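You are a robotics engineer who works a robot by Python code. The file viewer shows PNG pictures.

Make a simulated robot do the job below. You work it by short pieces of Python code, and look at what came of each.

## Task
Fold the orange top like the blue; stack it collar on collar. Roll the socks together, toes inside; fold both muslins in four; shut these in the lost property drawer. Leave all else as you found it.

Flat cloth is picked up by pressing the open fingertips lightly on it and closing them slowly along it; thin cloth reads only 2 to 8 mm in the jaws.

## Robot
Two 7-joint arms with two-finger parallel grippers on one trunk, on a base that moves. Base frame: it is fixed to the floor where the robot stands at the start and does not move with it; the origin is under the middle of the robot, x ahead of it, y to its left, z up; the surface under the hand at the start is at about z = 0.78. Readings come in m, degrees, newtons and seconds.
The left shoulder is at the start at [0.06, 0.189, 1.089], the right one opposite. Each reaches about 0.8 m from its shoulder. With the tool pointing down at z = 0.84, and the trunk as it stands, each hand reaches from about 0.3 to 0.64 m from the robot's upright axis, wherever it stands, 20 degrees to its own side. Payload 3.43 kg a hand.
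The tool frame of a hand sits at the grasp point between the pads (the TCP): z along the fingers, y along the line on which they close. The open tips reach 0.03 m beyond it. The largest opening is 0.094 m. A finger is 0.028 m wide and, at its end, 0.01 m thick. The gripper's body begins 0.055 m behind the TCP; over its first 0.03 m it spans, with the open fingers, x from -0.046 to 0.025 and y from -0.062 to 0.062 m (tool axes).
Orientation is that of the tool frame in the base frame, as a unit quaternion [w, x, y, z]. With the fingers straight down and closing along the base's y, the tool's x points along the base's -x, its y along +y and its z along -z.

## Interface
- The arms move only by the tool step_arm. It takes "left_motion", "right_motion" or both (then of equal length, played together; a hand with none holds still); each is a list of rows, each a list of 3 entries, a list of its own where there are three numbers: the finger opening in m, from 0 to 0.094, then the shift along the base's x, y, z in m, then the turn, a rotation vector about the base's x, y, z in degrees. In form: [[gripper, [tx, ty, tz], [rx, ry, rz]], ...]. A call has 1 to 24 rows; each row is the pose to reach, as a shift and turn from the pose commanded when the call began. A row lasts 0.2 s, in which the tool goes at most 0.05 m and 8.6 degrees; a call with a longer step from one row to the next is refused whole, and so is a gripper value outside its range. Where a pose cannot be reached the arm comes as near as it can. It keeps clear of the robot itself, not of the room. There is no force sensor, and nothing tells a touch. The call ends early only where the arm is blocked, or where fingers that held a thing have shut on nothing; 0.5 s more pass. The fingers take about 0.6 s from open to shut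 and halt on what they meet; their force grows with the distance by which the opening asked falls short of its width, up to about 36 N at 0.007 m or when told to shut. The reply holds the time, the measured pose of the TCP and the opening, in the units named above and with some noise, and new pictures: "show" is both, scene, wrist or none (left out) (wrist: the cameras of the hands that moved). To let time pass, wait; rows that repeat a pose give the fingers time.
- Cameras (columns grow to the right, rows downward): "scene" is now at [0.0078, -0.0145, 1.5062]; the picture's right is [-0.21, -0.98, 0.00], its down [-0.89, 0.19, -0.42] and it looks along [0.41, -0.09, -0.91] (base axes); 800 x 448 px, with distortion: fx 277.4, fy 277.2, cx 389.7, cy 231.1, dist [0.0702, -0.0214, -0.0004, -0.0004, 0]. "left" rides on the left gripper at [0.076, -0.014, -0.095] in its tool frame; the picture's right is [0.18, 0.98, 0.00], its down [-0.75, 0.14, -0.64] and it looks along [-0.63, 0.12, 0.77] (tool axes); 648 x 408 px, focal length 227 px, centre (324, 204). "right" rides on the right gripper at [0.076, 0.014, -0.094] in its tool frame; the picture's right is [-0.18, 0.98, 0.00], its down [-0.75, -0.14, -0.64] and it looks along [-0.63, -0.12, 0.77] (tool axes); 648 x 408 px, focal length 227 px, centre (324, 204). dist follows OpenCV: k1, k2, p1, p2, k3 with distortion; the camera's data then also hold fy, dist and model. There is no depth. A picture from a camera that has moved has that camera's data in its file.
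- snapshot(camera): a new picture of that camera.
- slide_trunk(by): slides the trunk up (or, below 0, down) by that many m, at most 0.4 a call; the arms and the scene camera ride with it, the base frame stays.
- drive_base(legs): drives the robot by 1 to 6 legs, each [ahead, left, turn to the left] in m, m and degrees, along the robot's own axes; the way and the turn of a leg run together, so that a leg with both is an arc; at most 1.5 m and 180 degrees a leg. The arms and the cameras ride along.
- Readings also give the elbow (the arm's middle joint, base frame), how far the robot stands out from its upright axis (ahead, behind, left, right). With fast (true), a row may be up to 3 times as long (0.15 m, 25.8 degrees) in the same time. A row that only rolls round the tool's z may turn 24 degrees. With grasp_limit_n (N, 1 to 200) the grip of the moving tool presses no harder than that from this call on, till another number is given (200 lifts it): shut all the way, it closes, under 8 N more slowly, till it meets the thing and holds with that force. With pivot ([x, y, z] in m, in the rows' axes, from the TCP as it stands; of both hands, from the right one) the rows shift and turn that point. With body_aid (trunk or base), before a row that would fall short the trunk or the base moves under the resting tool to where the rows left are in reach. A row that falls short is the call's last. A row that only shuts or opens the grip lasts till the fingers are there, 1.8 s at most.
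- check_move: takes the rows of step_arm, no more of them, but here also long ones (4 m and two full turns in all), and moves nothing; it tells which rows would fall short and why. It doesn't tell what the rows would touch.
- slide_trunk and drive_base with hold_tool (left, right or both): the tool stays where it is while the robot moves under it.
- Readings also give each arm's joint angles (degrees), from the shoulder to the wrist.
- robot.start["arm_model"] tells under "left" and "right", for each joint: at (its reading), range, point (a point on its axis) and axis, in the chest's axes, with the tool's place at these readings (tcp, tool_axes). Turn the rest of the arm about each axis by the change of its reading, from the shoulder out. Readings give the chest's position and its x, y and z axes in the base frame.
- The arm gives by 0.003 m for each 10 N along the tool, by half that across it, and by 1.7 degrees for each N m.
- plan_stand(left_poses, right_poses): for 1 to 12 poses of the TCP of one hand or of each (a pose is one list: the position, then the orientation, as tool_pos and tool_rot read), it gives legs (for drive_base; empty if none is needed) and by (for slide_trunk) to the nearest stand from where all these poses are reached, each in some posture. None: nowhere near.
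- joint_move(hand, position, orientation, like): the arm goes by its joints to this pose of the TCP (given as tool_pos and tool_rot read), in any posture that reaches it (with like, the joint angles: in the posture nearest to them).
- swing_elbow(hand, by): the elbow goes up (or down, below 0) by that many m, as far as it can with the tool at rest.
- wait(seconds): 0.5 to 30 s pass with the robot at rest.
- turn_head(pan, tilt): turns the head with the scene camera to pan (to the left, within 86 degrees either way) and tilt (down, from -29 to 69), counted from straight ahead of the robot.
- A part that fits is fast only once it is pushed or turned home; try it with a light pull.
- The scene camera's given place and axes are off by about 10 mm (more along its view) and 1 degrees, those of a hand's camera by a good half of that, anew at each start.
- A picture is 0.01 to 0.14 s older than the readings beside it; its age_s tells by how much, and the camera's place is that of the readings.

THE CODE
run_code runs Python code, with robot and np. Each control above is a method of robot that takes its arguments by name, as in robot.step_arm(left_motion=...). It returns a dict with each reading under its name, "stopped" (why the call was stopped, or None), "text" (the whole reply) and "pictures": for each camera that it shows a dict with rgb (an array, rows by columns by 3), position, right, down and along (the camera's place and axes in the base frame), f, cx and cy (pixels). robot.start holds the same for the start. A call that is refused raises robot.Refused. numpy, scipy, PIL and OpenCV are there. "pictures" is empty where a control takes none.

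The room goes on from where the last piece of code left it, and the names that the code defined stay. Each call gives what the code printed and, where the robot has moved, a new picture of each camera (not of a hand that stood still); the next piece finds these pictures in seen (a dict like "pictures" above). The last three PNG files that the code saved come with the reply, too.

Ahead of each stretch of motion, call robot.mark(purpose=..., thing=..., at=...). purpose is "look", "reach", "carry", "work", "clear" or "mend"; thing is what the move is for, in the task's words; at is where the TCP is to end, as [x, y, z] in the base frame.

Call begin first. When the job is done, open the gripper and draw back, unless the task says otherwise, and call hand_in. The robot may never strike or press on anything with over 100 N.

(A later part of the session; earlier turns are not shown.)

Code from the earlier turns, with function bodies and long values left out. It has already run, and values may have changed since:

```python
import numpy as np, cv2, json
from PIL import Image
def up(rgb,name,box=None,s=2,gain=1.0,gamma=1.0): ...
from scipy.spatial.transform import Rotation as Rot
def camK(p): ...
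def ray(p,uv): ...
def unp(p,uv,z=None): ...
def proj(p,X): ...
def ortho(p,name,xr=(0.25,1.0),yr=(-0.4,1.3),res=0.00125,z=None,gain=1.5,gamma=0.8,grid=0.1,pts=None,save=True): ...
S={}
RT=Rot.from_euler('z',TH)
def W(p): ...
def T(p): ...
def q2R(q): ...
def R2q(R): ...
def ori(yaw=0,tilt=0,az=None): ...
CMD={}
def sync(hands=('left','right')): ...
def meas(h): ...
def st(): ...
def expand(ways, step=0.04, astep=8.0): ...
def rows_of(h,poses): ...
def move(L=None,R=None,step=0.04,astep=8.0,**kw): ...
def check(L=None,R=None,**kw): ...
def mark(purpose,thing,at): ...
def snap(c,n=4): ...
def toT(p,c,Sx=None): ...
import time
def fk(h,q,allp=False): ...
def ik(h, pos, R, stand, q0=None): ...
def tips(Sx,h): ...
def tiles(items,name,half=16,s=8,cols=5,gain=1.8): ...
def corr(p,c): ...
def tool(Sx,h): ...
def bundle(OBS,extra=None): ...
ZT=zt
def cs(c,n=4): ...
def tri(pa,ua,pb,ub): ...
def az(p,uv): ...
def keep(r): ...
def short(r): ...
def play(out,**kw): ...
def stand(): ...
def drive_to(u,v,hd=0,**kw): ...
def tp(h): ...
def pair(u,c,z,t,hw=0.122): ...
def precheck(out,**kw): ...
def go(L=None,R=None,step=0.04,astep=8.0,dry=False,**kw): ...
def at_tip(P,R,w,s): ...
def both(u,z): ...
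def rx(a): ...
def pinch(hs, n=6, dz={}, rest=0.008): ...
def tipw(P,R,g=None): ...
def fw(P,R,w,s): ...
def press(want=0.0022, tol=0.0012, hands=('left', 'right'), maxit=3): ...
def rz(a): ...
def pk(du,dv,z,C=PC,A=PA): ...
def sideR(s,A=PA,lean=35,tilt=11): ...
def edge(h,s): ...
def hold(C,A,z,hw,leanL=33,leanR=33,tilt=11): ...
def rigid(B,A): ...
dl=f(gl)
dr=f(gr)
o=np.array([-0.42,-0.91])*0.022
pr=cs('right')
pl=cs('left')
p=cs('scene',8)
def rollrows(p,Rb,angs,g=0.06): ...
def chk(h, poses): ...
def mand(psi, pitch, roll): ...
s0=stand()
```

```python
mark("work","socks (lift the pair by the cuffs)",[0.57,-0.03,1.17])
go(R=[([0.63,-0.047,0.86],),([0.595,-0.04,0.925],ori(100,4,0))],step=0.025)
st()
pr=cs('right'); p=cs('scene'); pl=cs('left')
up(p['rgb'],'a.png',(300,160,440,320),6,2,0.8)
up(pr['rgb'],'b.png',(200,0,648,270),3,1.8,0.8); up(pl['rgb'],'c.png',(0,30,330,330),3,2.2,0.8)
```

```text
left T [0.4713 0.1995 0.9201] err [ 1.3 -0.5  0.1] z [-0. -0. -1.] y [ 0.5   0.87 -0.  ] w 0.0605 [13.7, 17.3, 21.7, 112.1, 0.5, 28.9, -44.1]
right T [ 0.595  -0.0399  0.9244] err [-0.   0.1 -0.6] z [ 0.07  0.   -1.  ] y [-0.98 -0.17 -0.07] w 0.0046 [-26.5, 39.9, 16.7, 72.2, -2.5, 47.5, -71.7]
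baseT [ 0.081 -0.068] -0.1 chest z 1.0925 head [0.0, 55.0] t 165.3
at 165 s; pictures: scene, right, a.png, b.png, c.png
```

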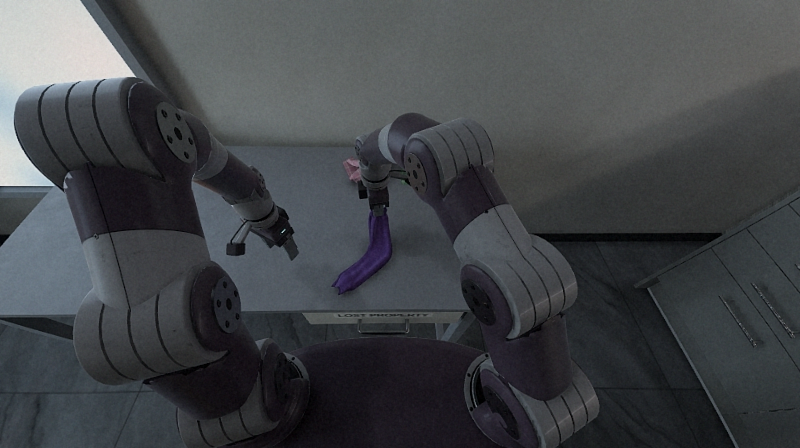

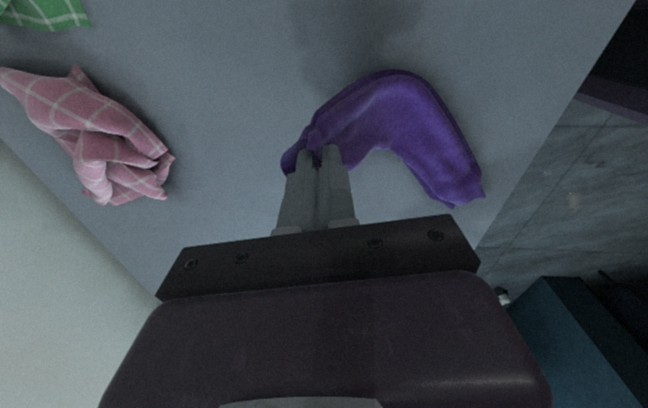

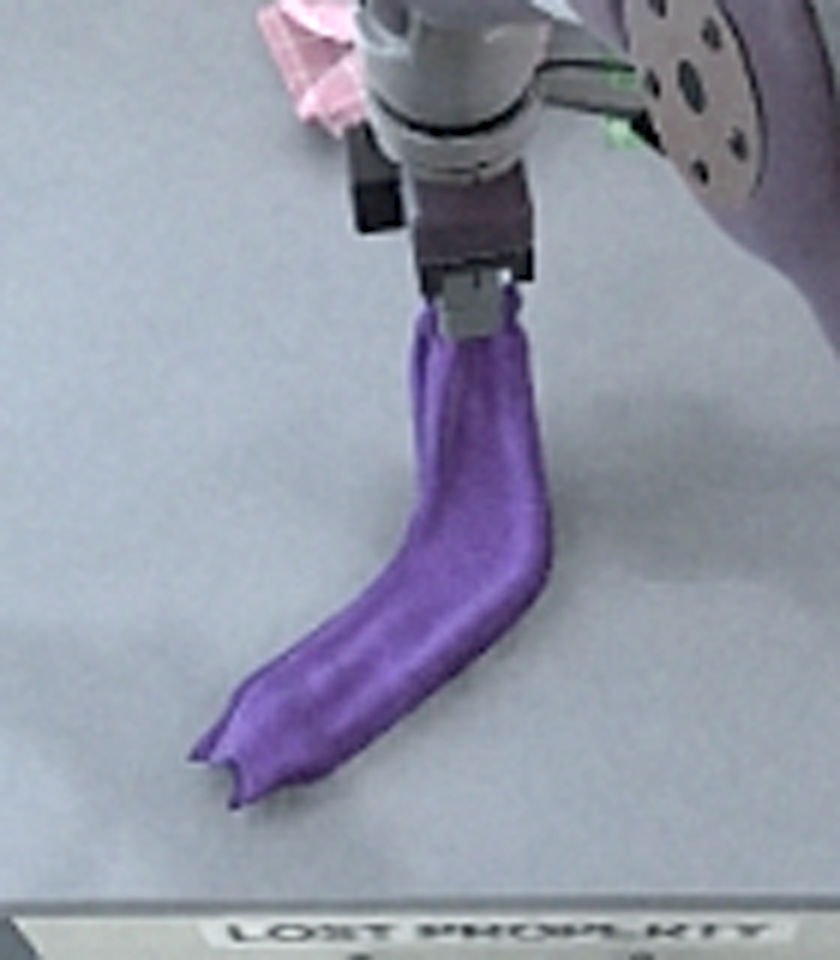

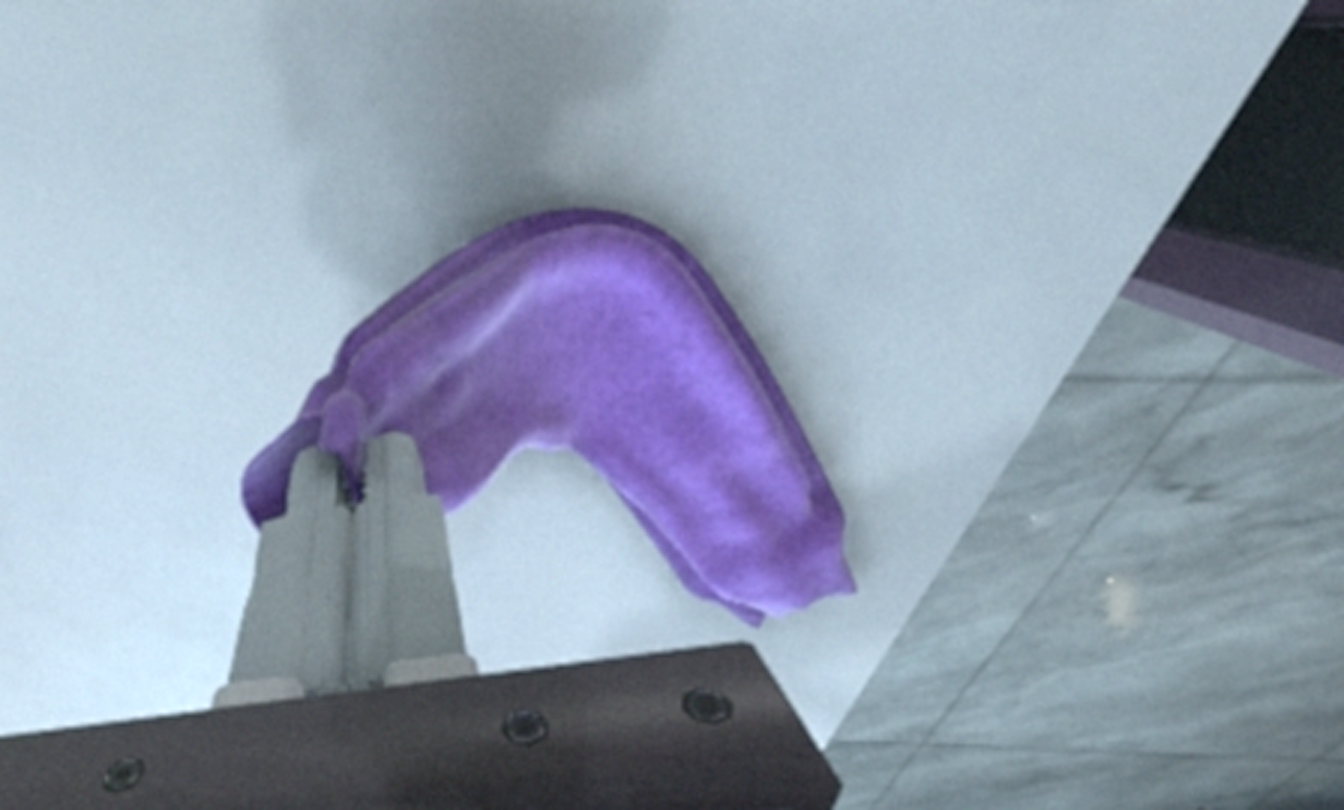

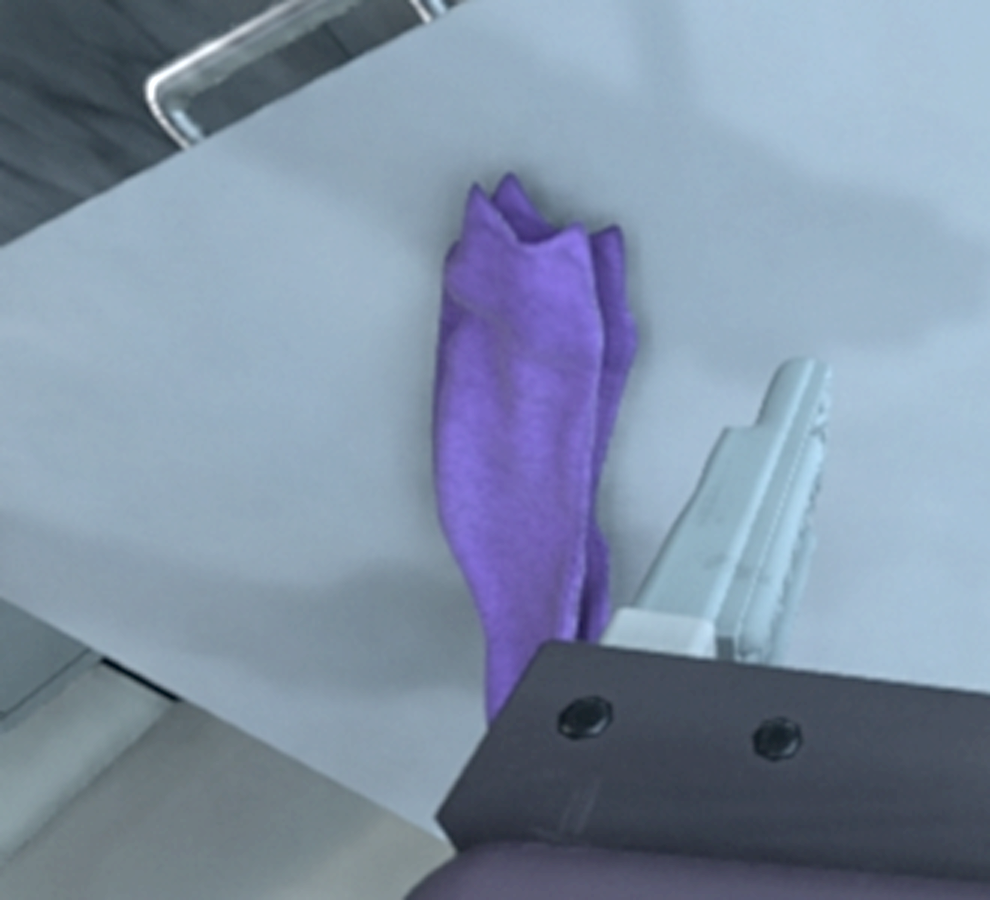

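```python
keep(robot.slide_trunk(by=0.18)); sync()
go(R=[([0.58,-0.033,1.15],ori(120,10,-10)),([0.575,-0.032,1.175],ori(160,17,-20))],step=0.02,astep=7)
Rg=mand(-20,38,160); Pg=np.array([0.55,-0.023,0.875])-Rg.apply([0,0,0.12])
q,e,a=ik('left',Pg,Rg,stand(),[-19,60,32,100,0,-60,-160]); print(Pg,np.round(q),e)
def jmove(h,P,Rm,q):
    r=keep(robot.joint_move(hand=h,position=[float(x) for x in W(P)],orientation=R2q(RT*Rm),like=[float(x) for x in q]))
    CMD[h]=[np.array(P,float),Rm,CMD[h][2]]; return r
mark("reach","socks' toes",[0.55,-0.023,0.875])
jmove('left',Pg,Rg,q)
st()
pr=cs('right'); p=cs('scene'); pl=cs('left')
up(p['rgb'],'a.png',(280,120,480,320),5,2,0.8)
up(pl['rgb'],'c.png',None,2,1.8,0.8)
```

```text
[0.46114145 0.00934187 0.94887938] [ -19.   49.   46.  114.   -1.  -81. -160.] 8.560660880835392e-05
left T [0.4611 0.0087 0.9486] err [-0.  -0.6 -0.3] z [ 0.74 -0.27 -0.62] y [-0.12 -0.95  0.27] w 0.0605 [-18.9, 47.5, 47.6, 113.3, -0.9, -80.2, -160.4]
right T [ 0.5759 -0.033   1.1753] err [ 0.9 -1.   0.3] z [ 0.27 -0.1  -0.96] y [-0.34 -0.94  0.01] w 0.0046 [-33.2, 28.1, 15.2, 82.8, -19.4, 45.4, -114.1]
baseT [ 0.081 -0.068] -0.1 chest z 1.2717 head [0.0, 55.0] t 173.5
at 174 s; pictures: scene, right, left, a.png, c.png
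```

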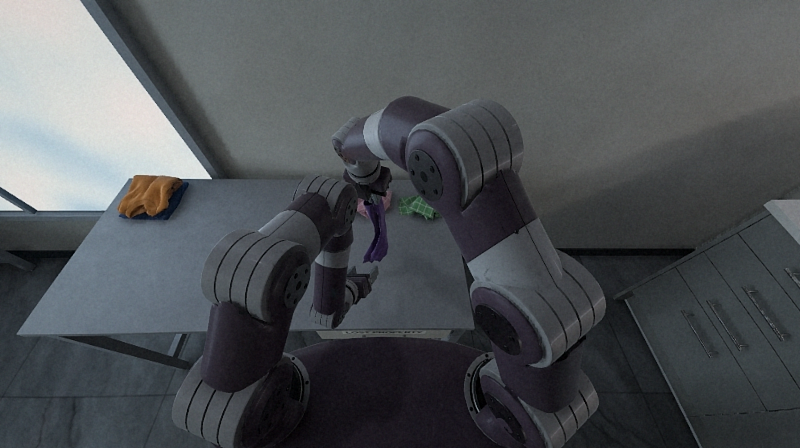

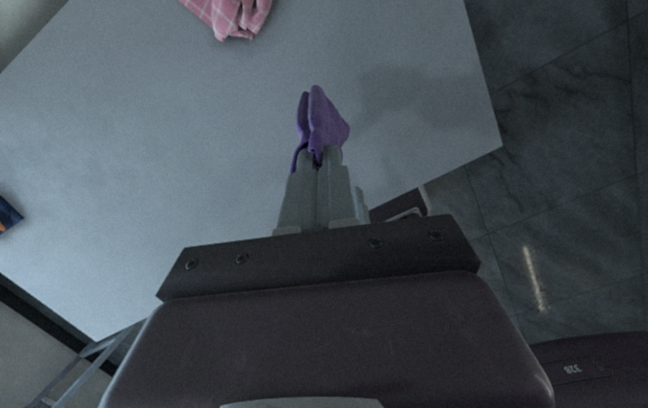

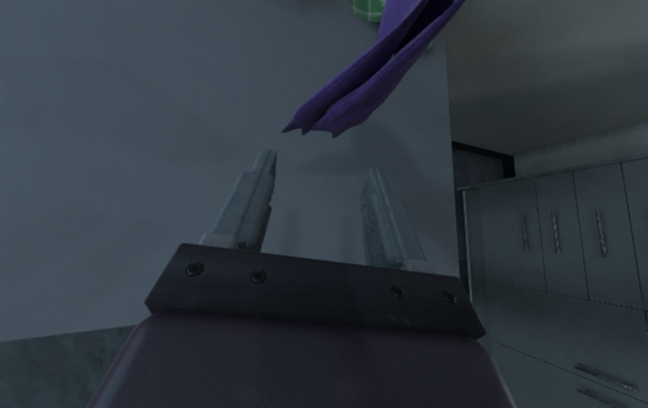

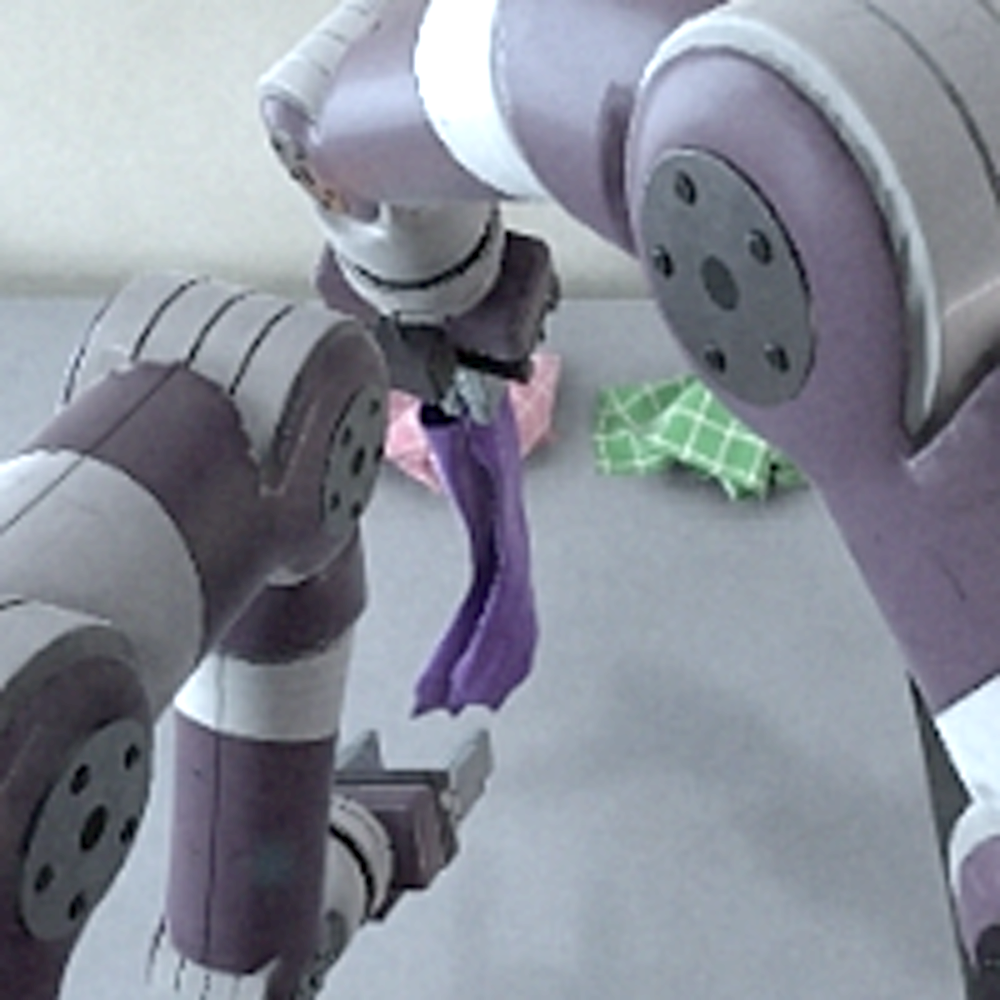

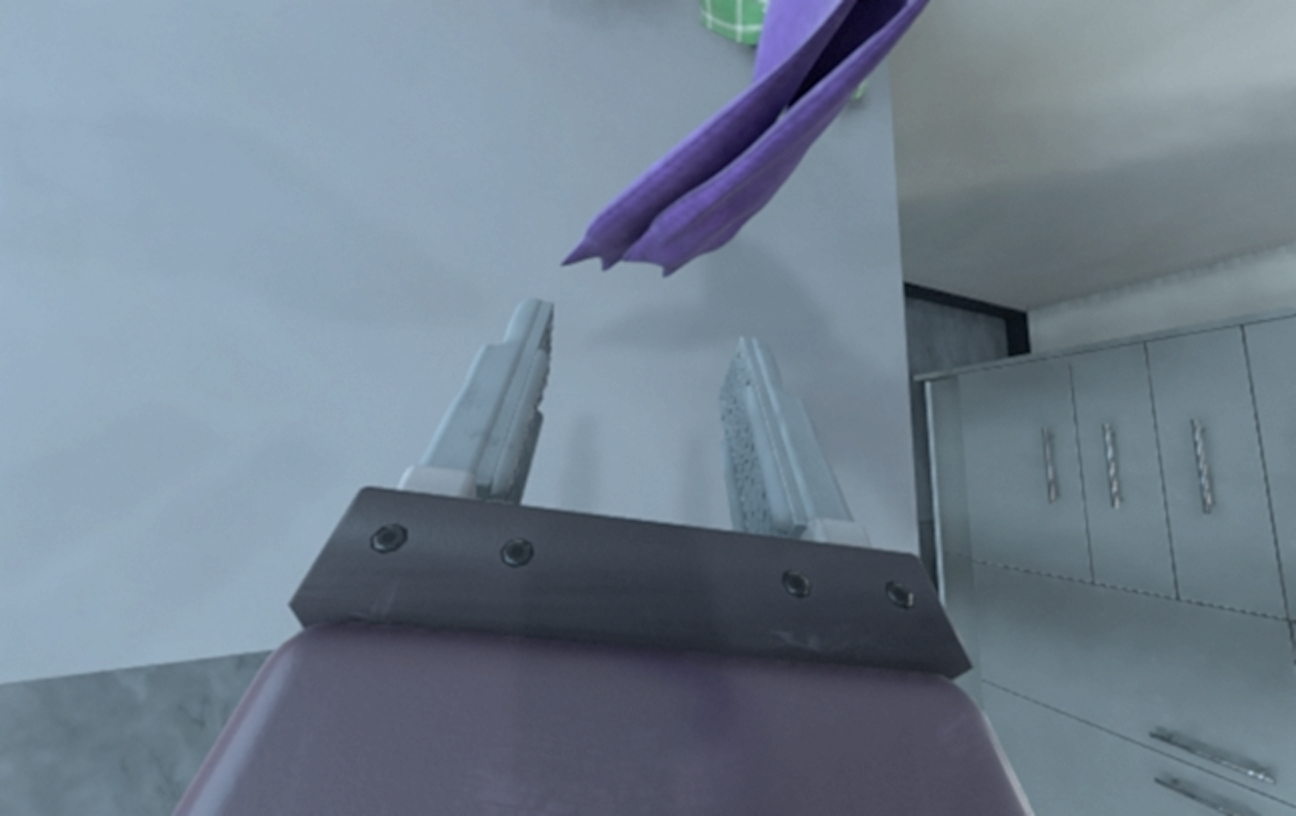

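```python
p=cs('scene',10); pl=cs('left',10)
def zoom(p,box,s,name,gain=2,gamma=0.8,step=10):
    a=np.asarray(p['rgb'])[box[1]:box[3],box[0]:box[2]]
    a=cv2.resize(a,None,fx=s,fy=s,interpolation=cv2.INTER_CUBIC); a=(np.clip(a/255*gain,0,1)**gamma*255).astype(np.uint8)
    for x in range((box[0]//step+1)*step,box[2],step):
        X=int((x-box[0]+0.5)*s); cv2.line(a,(X,0),(X,8),(255,255,0),1); cv2.putText(a,str(x),(X-12,20),0,0.35,(255,255,0),1)
    for y in range((box[1]//step+1)*step,box[3],step):
        Y=int((y-box[1]+0.5)*s); cv2.line(a,(0,Y),(8,Y),(255,255,0),1); cv2.putText(a,str(y),(10,Y+4),0,0.35,(255,255,0),1)
    Image.fromarray(a).save(name)
zoom(p,(350,195,400,275),12,'a.png'); zoom(pl,(270,20,440,150),7,'b.png',gain=2.3)
for a_ in[(362,263),(371,263),(379.3,262)]:
    for b_ in[(281,132.5),(302.5,134.5),(311,130),(333,137.5)]:
        X,e=tri(p,a_,pl,b_)
        if e<0.008: print(a_,b_,np.round(X,3),round(e,4))
```

```text
(362, 263) (281, 132.5) [0.536 0.018 0.87 ] 0.0046
(362, 263) (302.5, 134.5) [0.515 0.012 0.915] 0.0006
(362, 263) (311, 130) [0.511 0.011 0.928] 0.0039
(362, 263) (333, 137.5) [0.496 0.008 0.956] 0.0028
(371, 263) (302.5, 134.5) [ 0.549 -0.011  0.846] 0.0039
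(371, 263) (311, 130) [ 0.543 -0.012  0.865] 0.0027
(371, 263) (333, 137.5) [ 0.519 -0.015  0.909] 0.0013
(379.3, 262) (311, 130) [ 0.579 -0.037  0.798] 0.0021
(379.3, 262) (333, 137.5) [ 0.545 -0.039  0.86 ] 0.0037
at 174 s; pictures: a.png, b.png
```

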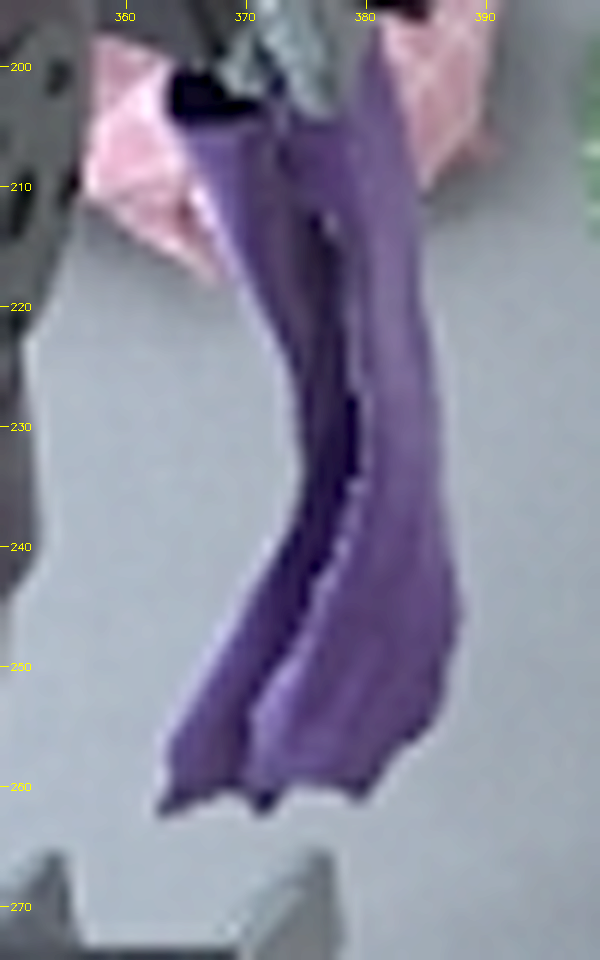

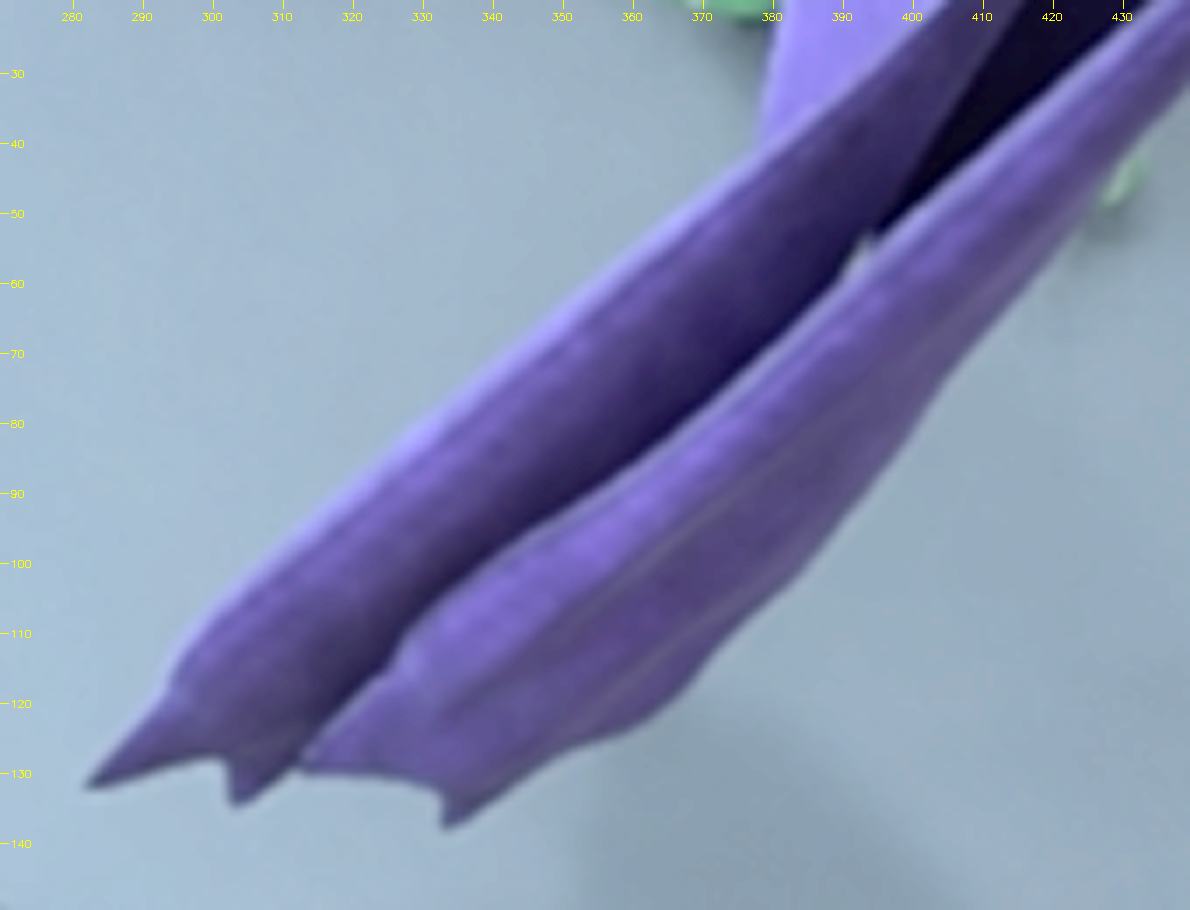

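```python
def line3(pa,a1,a2,pb,b1,b2):
    o,v=ray(pb,[b1,b2]); n=np.cross(v[0],v[1]); oa,va=ray(pa,[a1,a2])
    return [oa+w*((o-oa)@n)/(w@n) for w in va]
for nm,a1,a2,b1,b2 in[('L instep',(294,118),(405,20),(363.5,256),(374,238)),('R instep',(326,113),(435,20),(370.5,254),(379,235)),('R sole',(366,120),(425,50),(386,254),(388,245))]:
    X=line3(pl,a1,a2,p,b1,b2); d=X[1]-X[0]; print(nm,np.round(X,3),np.round(d/np.linalg.norm(d),2),round(np.linalg.norm(d),3))
print('R toe shoulders',tri(p,(370.7,254),pl,(327,111)),tri(p,(386,254.5),pl,(366,120)))
print('L toe shoulder',tri(p,(363.6,256),pl,(294,117)))
pr=cs('right',6); zoom(pr,(270,70,380,190),7,'a.png')
print('heel',tri(pr,(316,86),p,(387.5,243)))
```

```text
L instep [[ 0.531  0.016  0.906]
 [ 0.562 -0.025  0.981]] [ 0.34 -0.45  0.82] 0.091
R instep [[ 0.539 -0.009  0.91 ]
 [ 0.559 -0.038  0.989]] [ 0.24 -0.34  0.91] 0.087
R sole [[ 0.554 -0.061  0.889]
 [ 0.585 -0.074  0.951]] [ 0.45 -0.19  0.87] 0.07
R toe shoulders (array([ 0.54994569, -0.01326098,  0.90255134]), np.float64(0.008006547451940842)) (array([ 0.55800259, -0.06231622,  0.88783936]), np.float64(0.005081445279828875))
L toe shoulder (array([0.54754315, 0.01101988, 0.88942985]), np.float64(0.011995593559762324))
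heel (array([ 0.66610916, -0.05592109,  0.79012528]), np.float64(0.01993991457635128))
at 174 s; pictures: a.png
```

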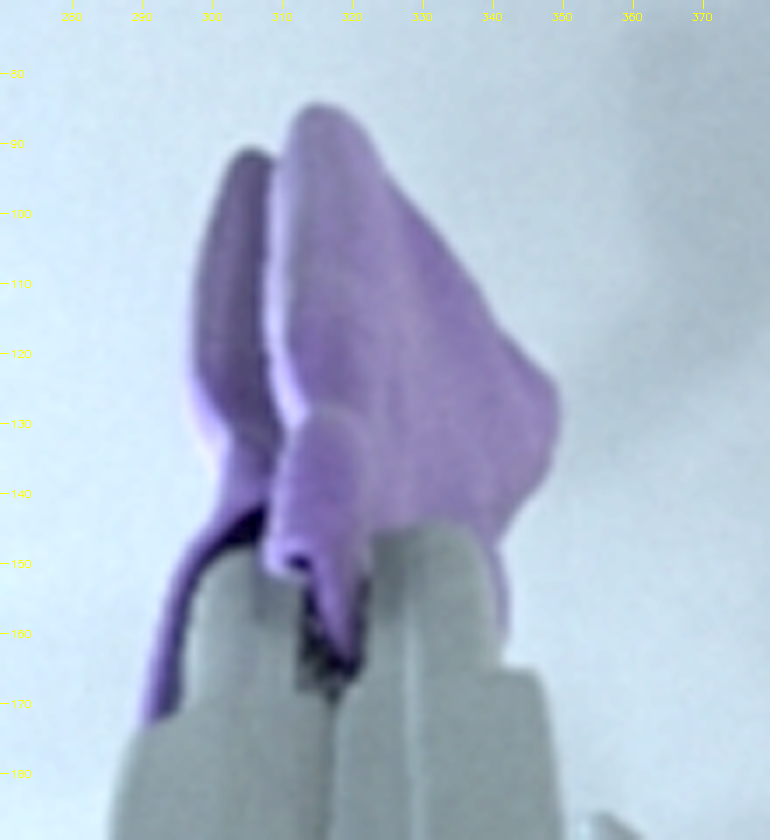

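```python
go(R=[([0.575,-0.012,1.177],ori(197,17,5))],L=[(None,None,0.07)],astep=5)
st()
p=cs('scene',10); pl=cs('left',10)
zoom(p,(345,195,405,275),12,'a.png'); zoom(pl,(270,20,440,160),7,'b.png',gain=2.3)
```

```text
left T [0.4612 0.0083 0.9491] err [ 0.  -1.   0.2] z [ 0.74 -0.27 -0.61] y [-0.12 -0.95  0.27] w 0.0705 [-19.0, 47.5, 47.8, 113.2, -0.8, -80.7, -160.3]
right T [ 0.5757 -0.013   1.1773] err [ 0.7 -1.   0.3] z [ 0.29  0.03 -0.96] y [ 0.29 -0.96  0.06] w 0.0046 [-32.8, 27.0, 14.6, 85.3, -12.5, 38.6, -155.6]
baseT [ 0.081 -0.068] -0.1 chest z 1.2716 head [0.0, 55.0] t 176.9
at 178 s; pictures: scene, right, left, a.png, b.png
```

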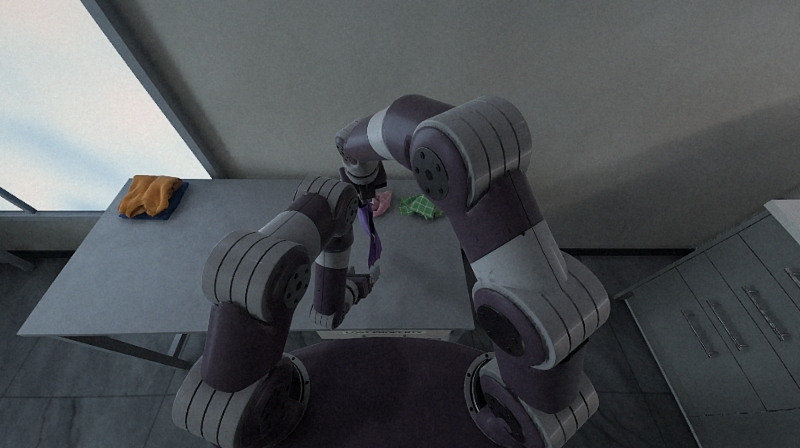

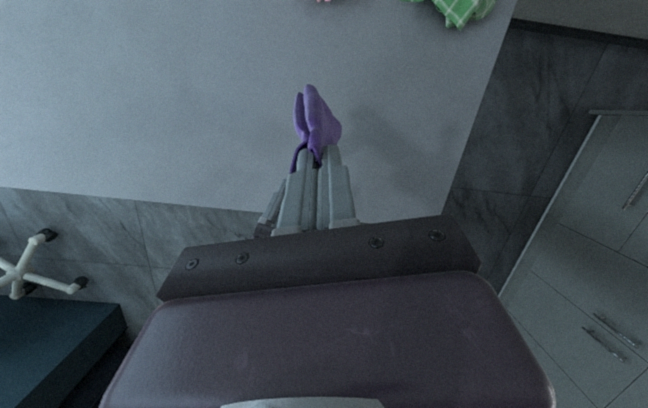

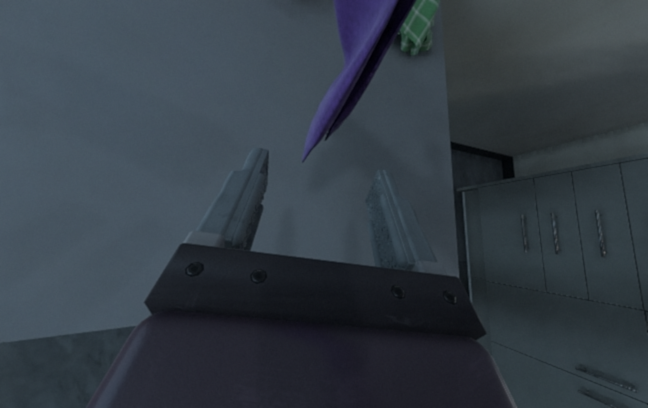

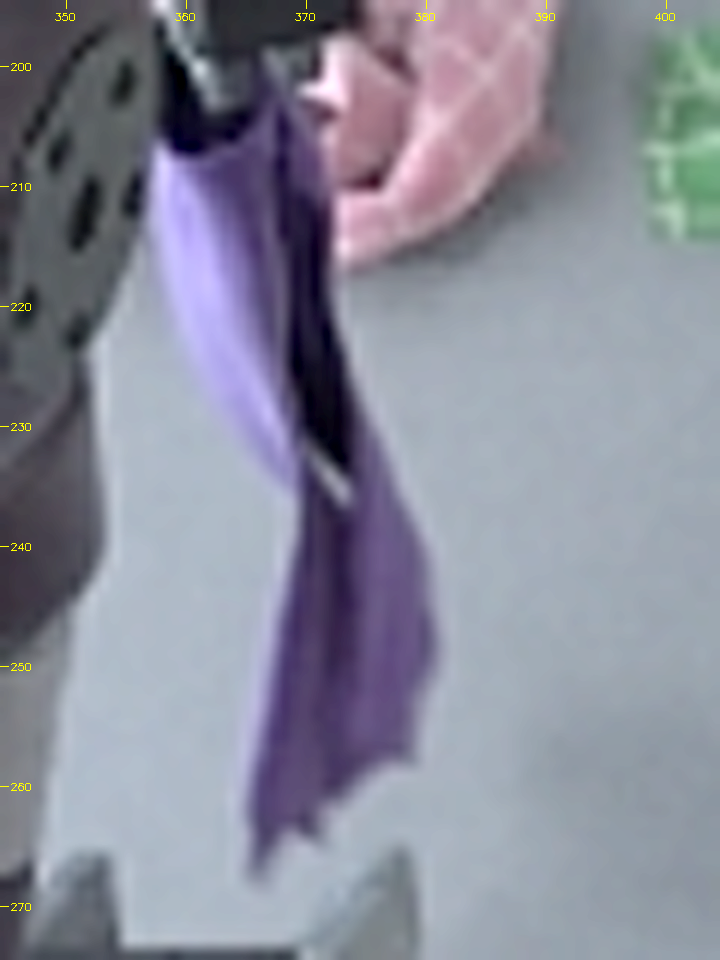

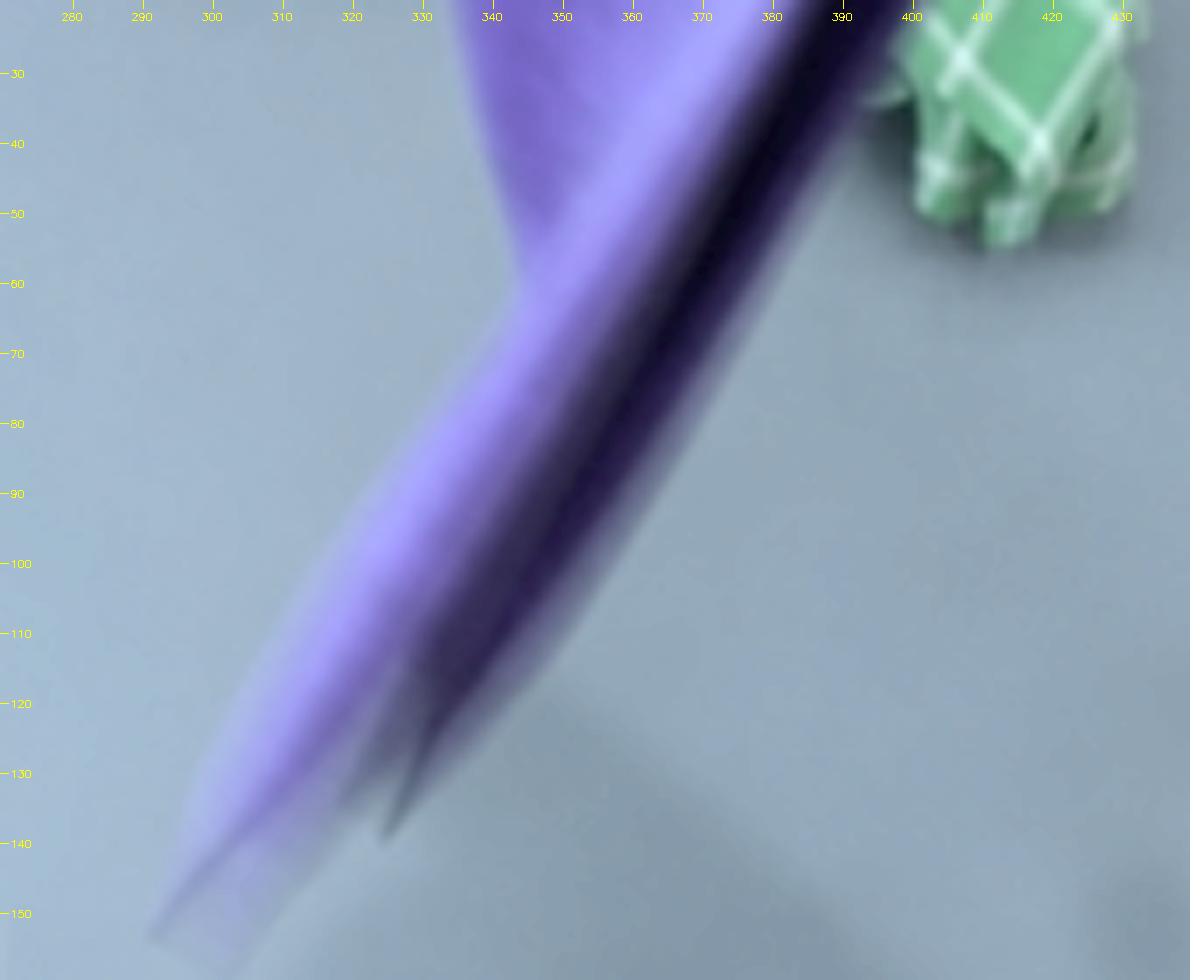

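```python
a=cs('left',1); time.sleep(1.5); b=cs('left',1)
p=cs('scene',10); pl=cs('left',10)
zoom(p,(345,195,405,275),12,'a.png'); zoom(pl,(270,20,440,170),7,'b.png',gain=2.3)
print(np.abs(a['rgb'].astype(int)-b['rgb']).max())
```

```text
6
at 179 s; pictures: a.png, b.png
```

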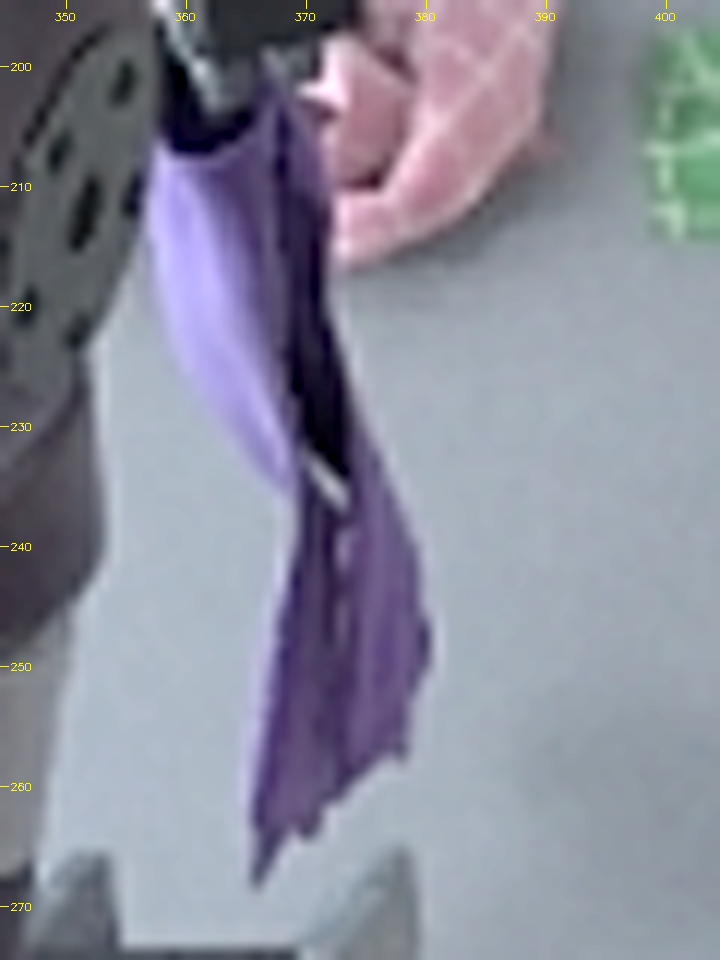

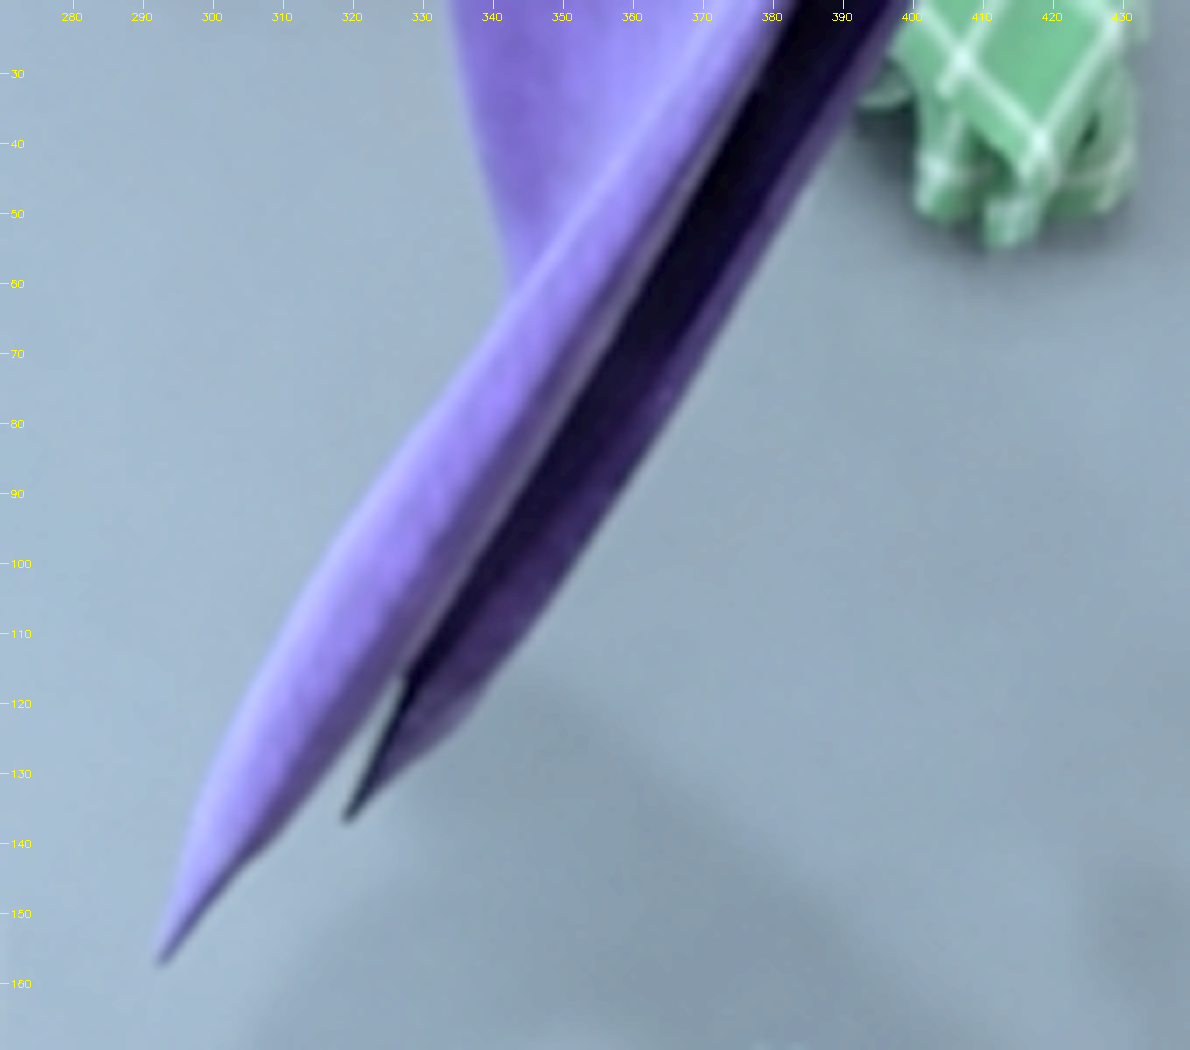

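```python
print(tri(p,(366,268.3),pl,(292.3,157.5)))
for a_ in[(370.5,264.5),(373,260.5),(378.3,257.5),(380.5,248)]:
    for b_ in[(308,140),(319,137),(335,123),(327,116)]:
        X,e=tri(p,a_,pl,b_); print(a_,b_,np.round(X,3),round(e,4))
for a_,z in[((366,268.3),0.872),((370.5,264.5),0.85),((378.3,257.5),0.86)]: print(a_,np.round(unp(p,a_,z),3))
for b_,z in[((292.3,157.5),0.872),((319,137),0.86),((319,137),0.875)]: print(b_,np.round(unp(pl,b_,z),3))
```

```text
(array([0.51635347, 0.00425164, 0.86889732]), np.float64(0.0069281235870883836))
(370.5, 264.5) (308, 140) [ 0.535 -0.011  0.865] 0.0013
(370.5, 264.5) (319, 137) [ 0.527 -0.012  0.888] 0.0041
(370.5, 264.5) (335, 123) [ 0.519 -0.013  0.916] 0.0173
(370.5, 264.5) (327, 116) [ 0.527 -0.012  0.906] 0.0218
(373, 260.5) (308, 140) [ 0.547 -0.017  0.855] 0.0156
(373, 260.5) (319, 137) [ 0.539 -0.019  0.876] 0.0094
(373, 260.5) (335, 123) [ 0.534 -0.021  0.903] 0.0054
(373, 260.5) (327, 116) [ 0.543 -0.019  0.889] 0.0102
(378.3, 257.5) (308, 140) [ 0.57  -0.031  0.821] 0.0291
(378.3, 257.5) (319, 137) [ 0.561 -0.034  0.845] 0.0214
(378.3, 257.5) (335, 123) [ 0.556 -0.036  0.873] 0.0034
(378.3, 257.5) (327, 116) [ 0.569 -0.035  0.855] 0.0022
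(380.5, 248) (308, 140) [ 0.577 -0.033  0.842] 0.0631
(380.5, 248) (319, 137) [ 0.573 -0.037  0.856] 0.0547
(380.5, 248) (335, 123) [ 0.576 -0.043  0.87 ] 0.0352
(380.5, 248) (327, 116) [ 0.593 -0.042  0.846] 0.0301
(366, 268.3) [0.518 0.003 0.872]
(370.5, 264.5) [ 0.544 -0.009  0.85 ]
(378.3, 257.5) [ 0.565 -0.036  0.86 ]
(292.3, 157.5) [0.512 0.007 0.872]
(319, 137) [ 0.542 -0.024  0.86 ]
(319, 137) [ 0.535 -0.018  0.875]
at 179 s; pictures: none, as the robot has not moved
```

```python
Rg=mand(-23,30,164); Pt=np.array([0.549,-0.017,0.893])+Rg.apply([0,0,0.004])
go(L=[(Pt-Rg.apply([0,0,0.085]),Rg,0.07),(Pt,Rg,0.06)],step=[0.02,0.02])
st()
p=cs('scene',6); pl=cs('left',6)
zoom(p,(335,205,405,295),10,'a.png'); zoom(pl,(220,20,480,270),4,'b.png',gain=2.3,step=20)
```

```text
left T [ 0.5523 -0.0189  0.8908] err [ 0.1 -0.6 -0.2] z [ 0.8  -0.34 -0.5 ] y [-0.25 -0.94  0.24] w 0.0605 [-16.0, 64.3, 41.3, 88.8, -6.4, -74.5, -165.7]
right T [ 0.576  -0.0127  1.1772] err [ 1.  -0.7  0.2] z [ 0.29  0.03 -0.96] y [ 0.29 -0.96  0.06] w 0.0046 [-32.8, 27.0, 14.6, 85.3, -12.6, 38.6, -155.5]
baseT [ 0.081 -0.068] -0.1 chest z 1.2718 head [0.0, 55.0] t 180.5
at 180 s; pictures: scene, left, a.png, b.png
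```

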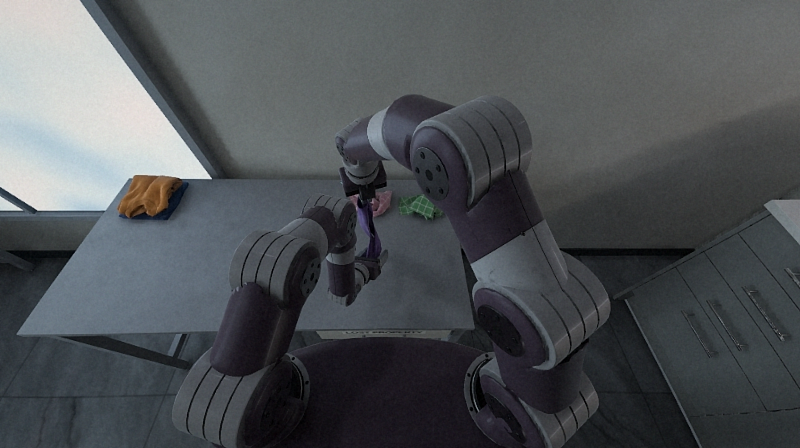

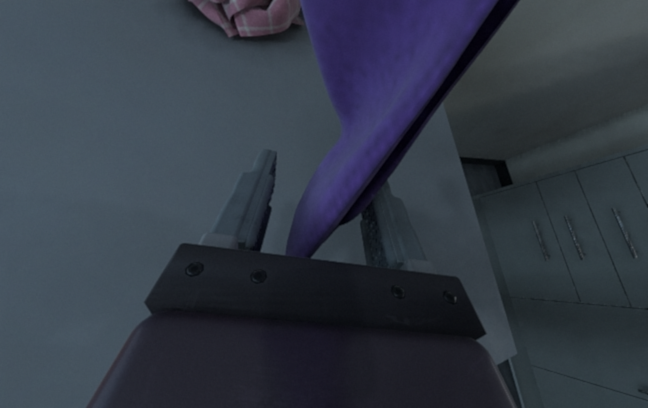

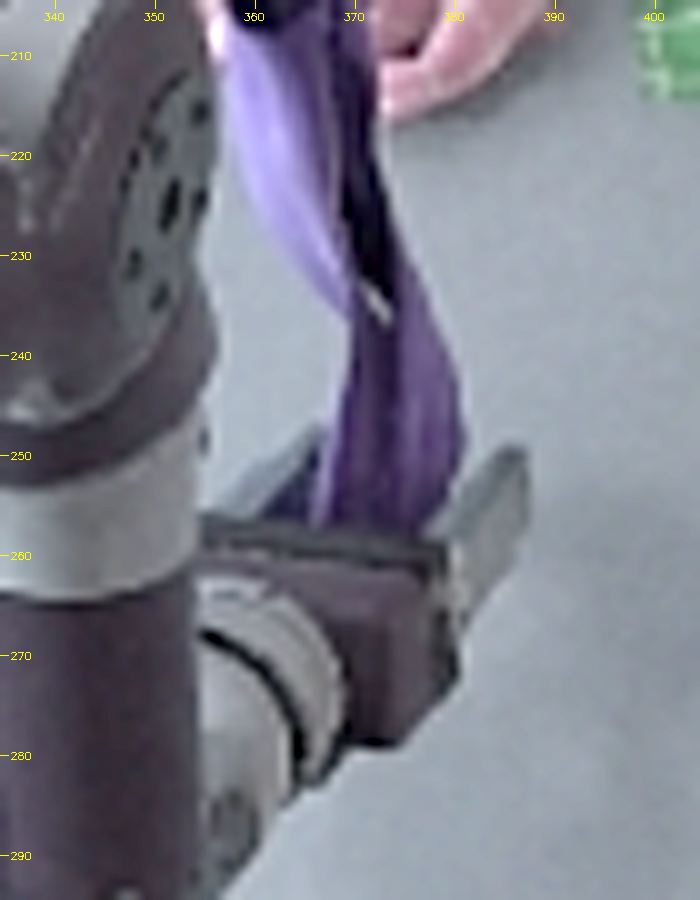

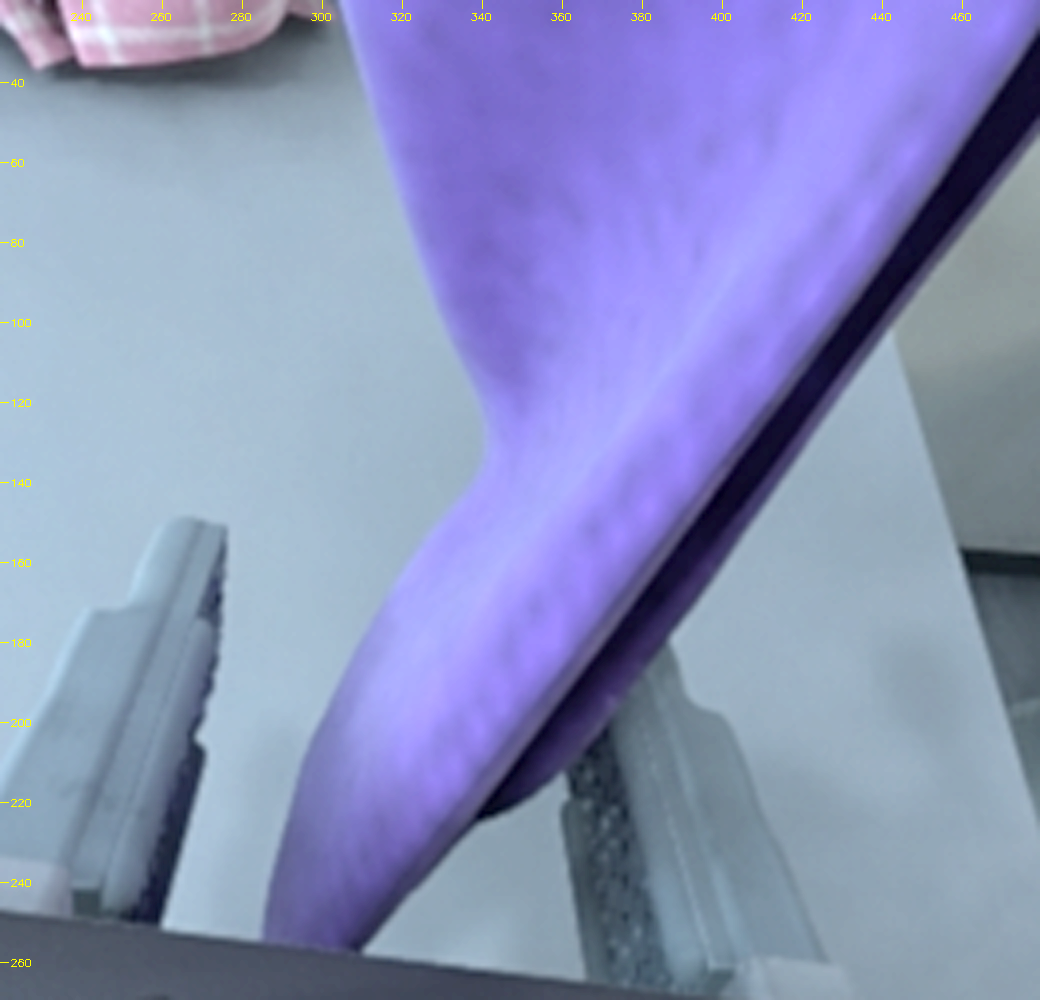

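```python
Pt2=Pt+Rg.apply([0.004,0,0])
out={'left':[[Pt+(Pt2-Pt)*j/5,Rg,0.06-0.046*j/5] for j in range(1,6)]+[[Pt2,Rg,0.0]]}
play(out); st()
p=cs('scene',4); pl=cs('left',4); pr=cs('right',4)
zoom(p,(335,195,405,295),10,'a.png'); zoom(pl,(220,20,480,270),4,'b.png',gain=2.3,step=20); zoom(pr,(240,60,400,260),5,'c.png',gain=1.8,step=20)
```

```text
left T [ 0.5542 -0.0188  0.8947] err [-0.2 -0.7  0.4] z [ 0.8  -0.34 -0.5 ] y [-0.25 -0.94  0.24] w 0.0078 [-16.0, 63.5, 41.2, 89.3, -6.3, -73.9, -165.9]
right T [ 0.5757 -0.0127  1.1773] err [ 0.7 -0.7  0.3] z [ 0.29  0.03 -0.96] y [ 0.29 -0.96  0.06] w 0.0046 [-32.8, 27.0, 14.6, 85.3, -12.6, 38.6, -155.5]
baseT [ 0.081 -0.068] -0.1 chest z 1.2717 head [0.0, 55.0] t 183.0
at 184 s; pictures: scene, left, a.png, b.png, c.png
```

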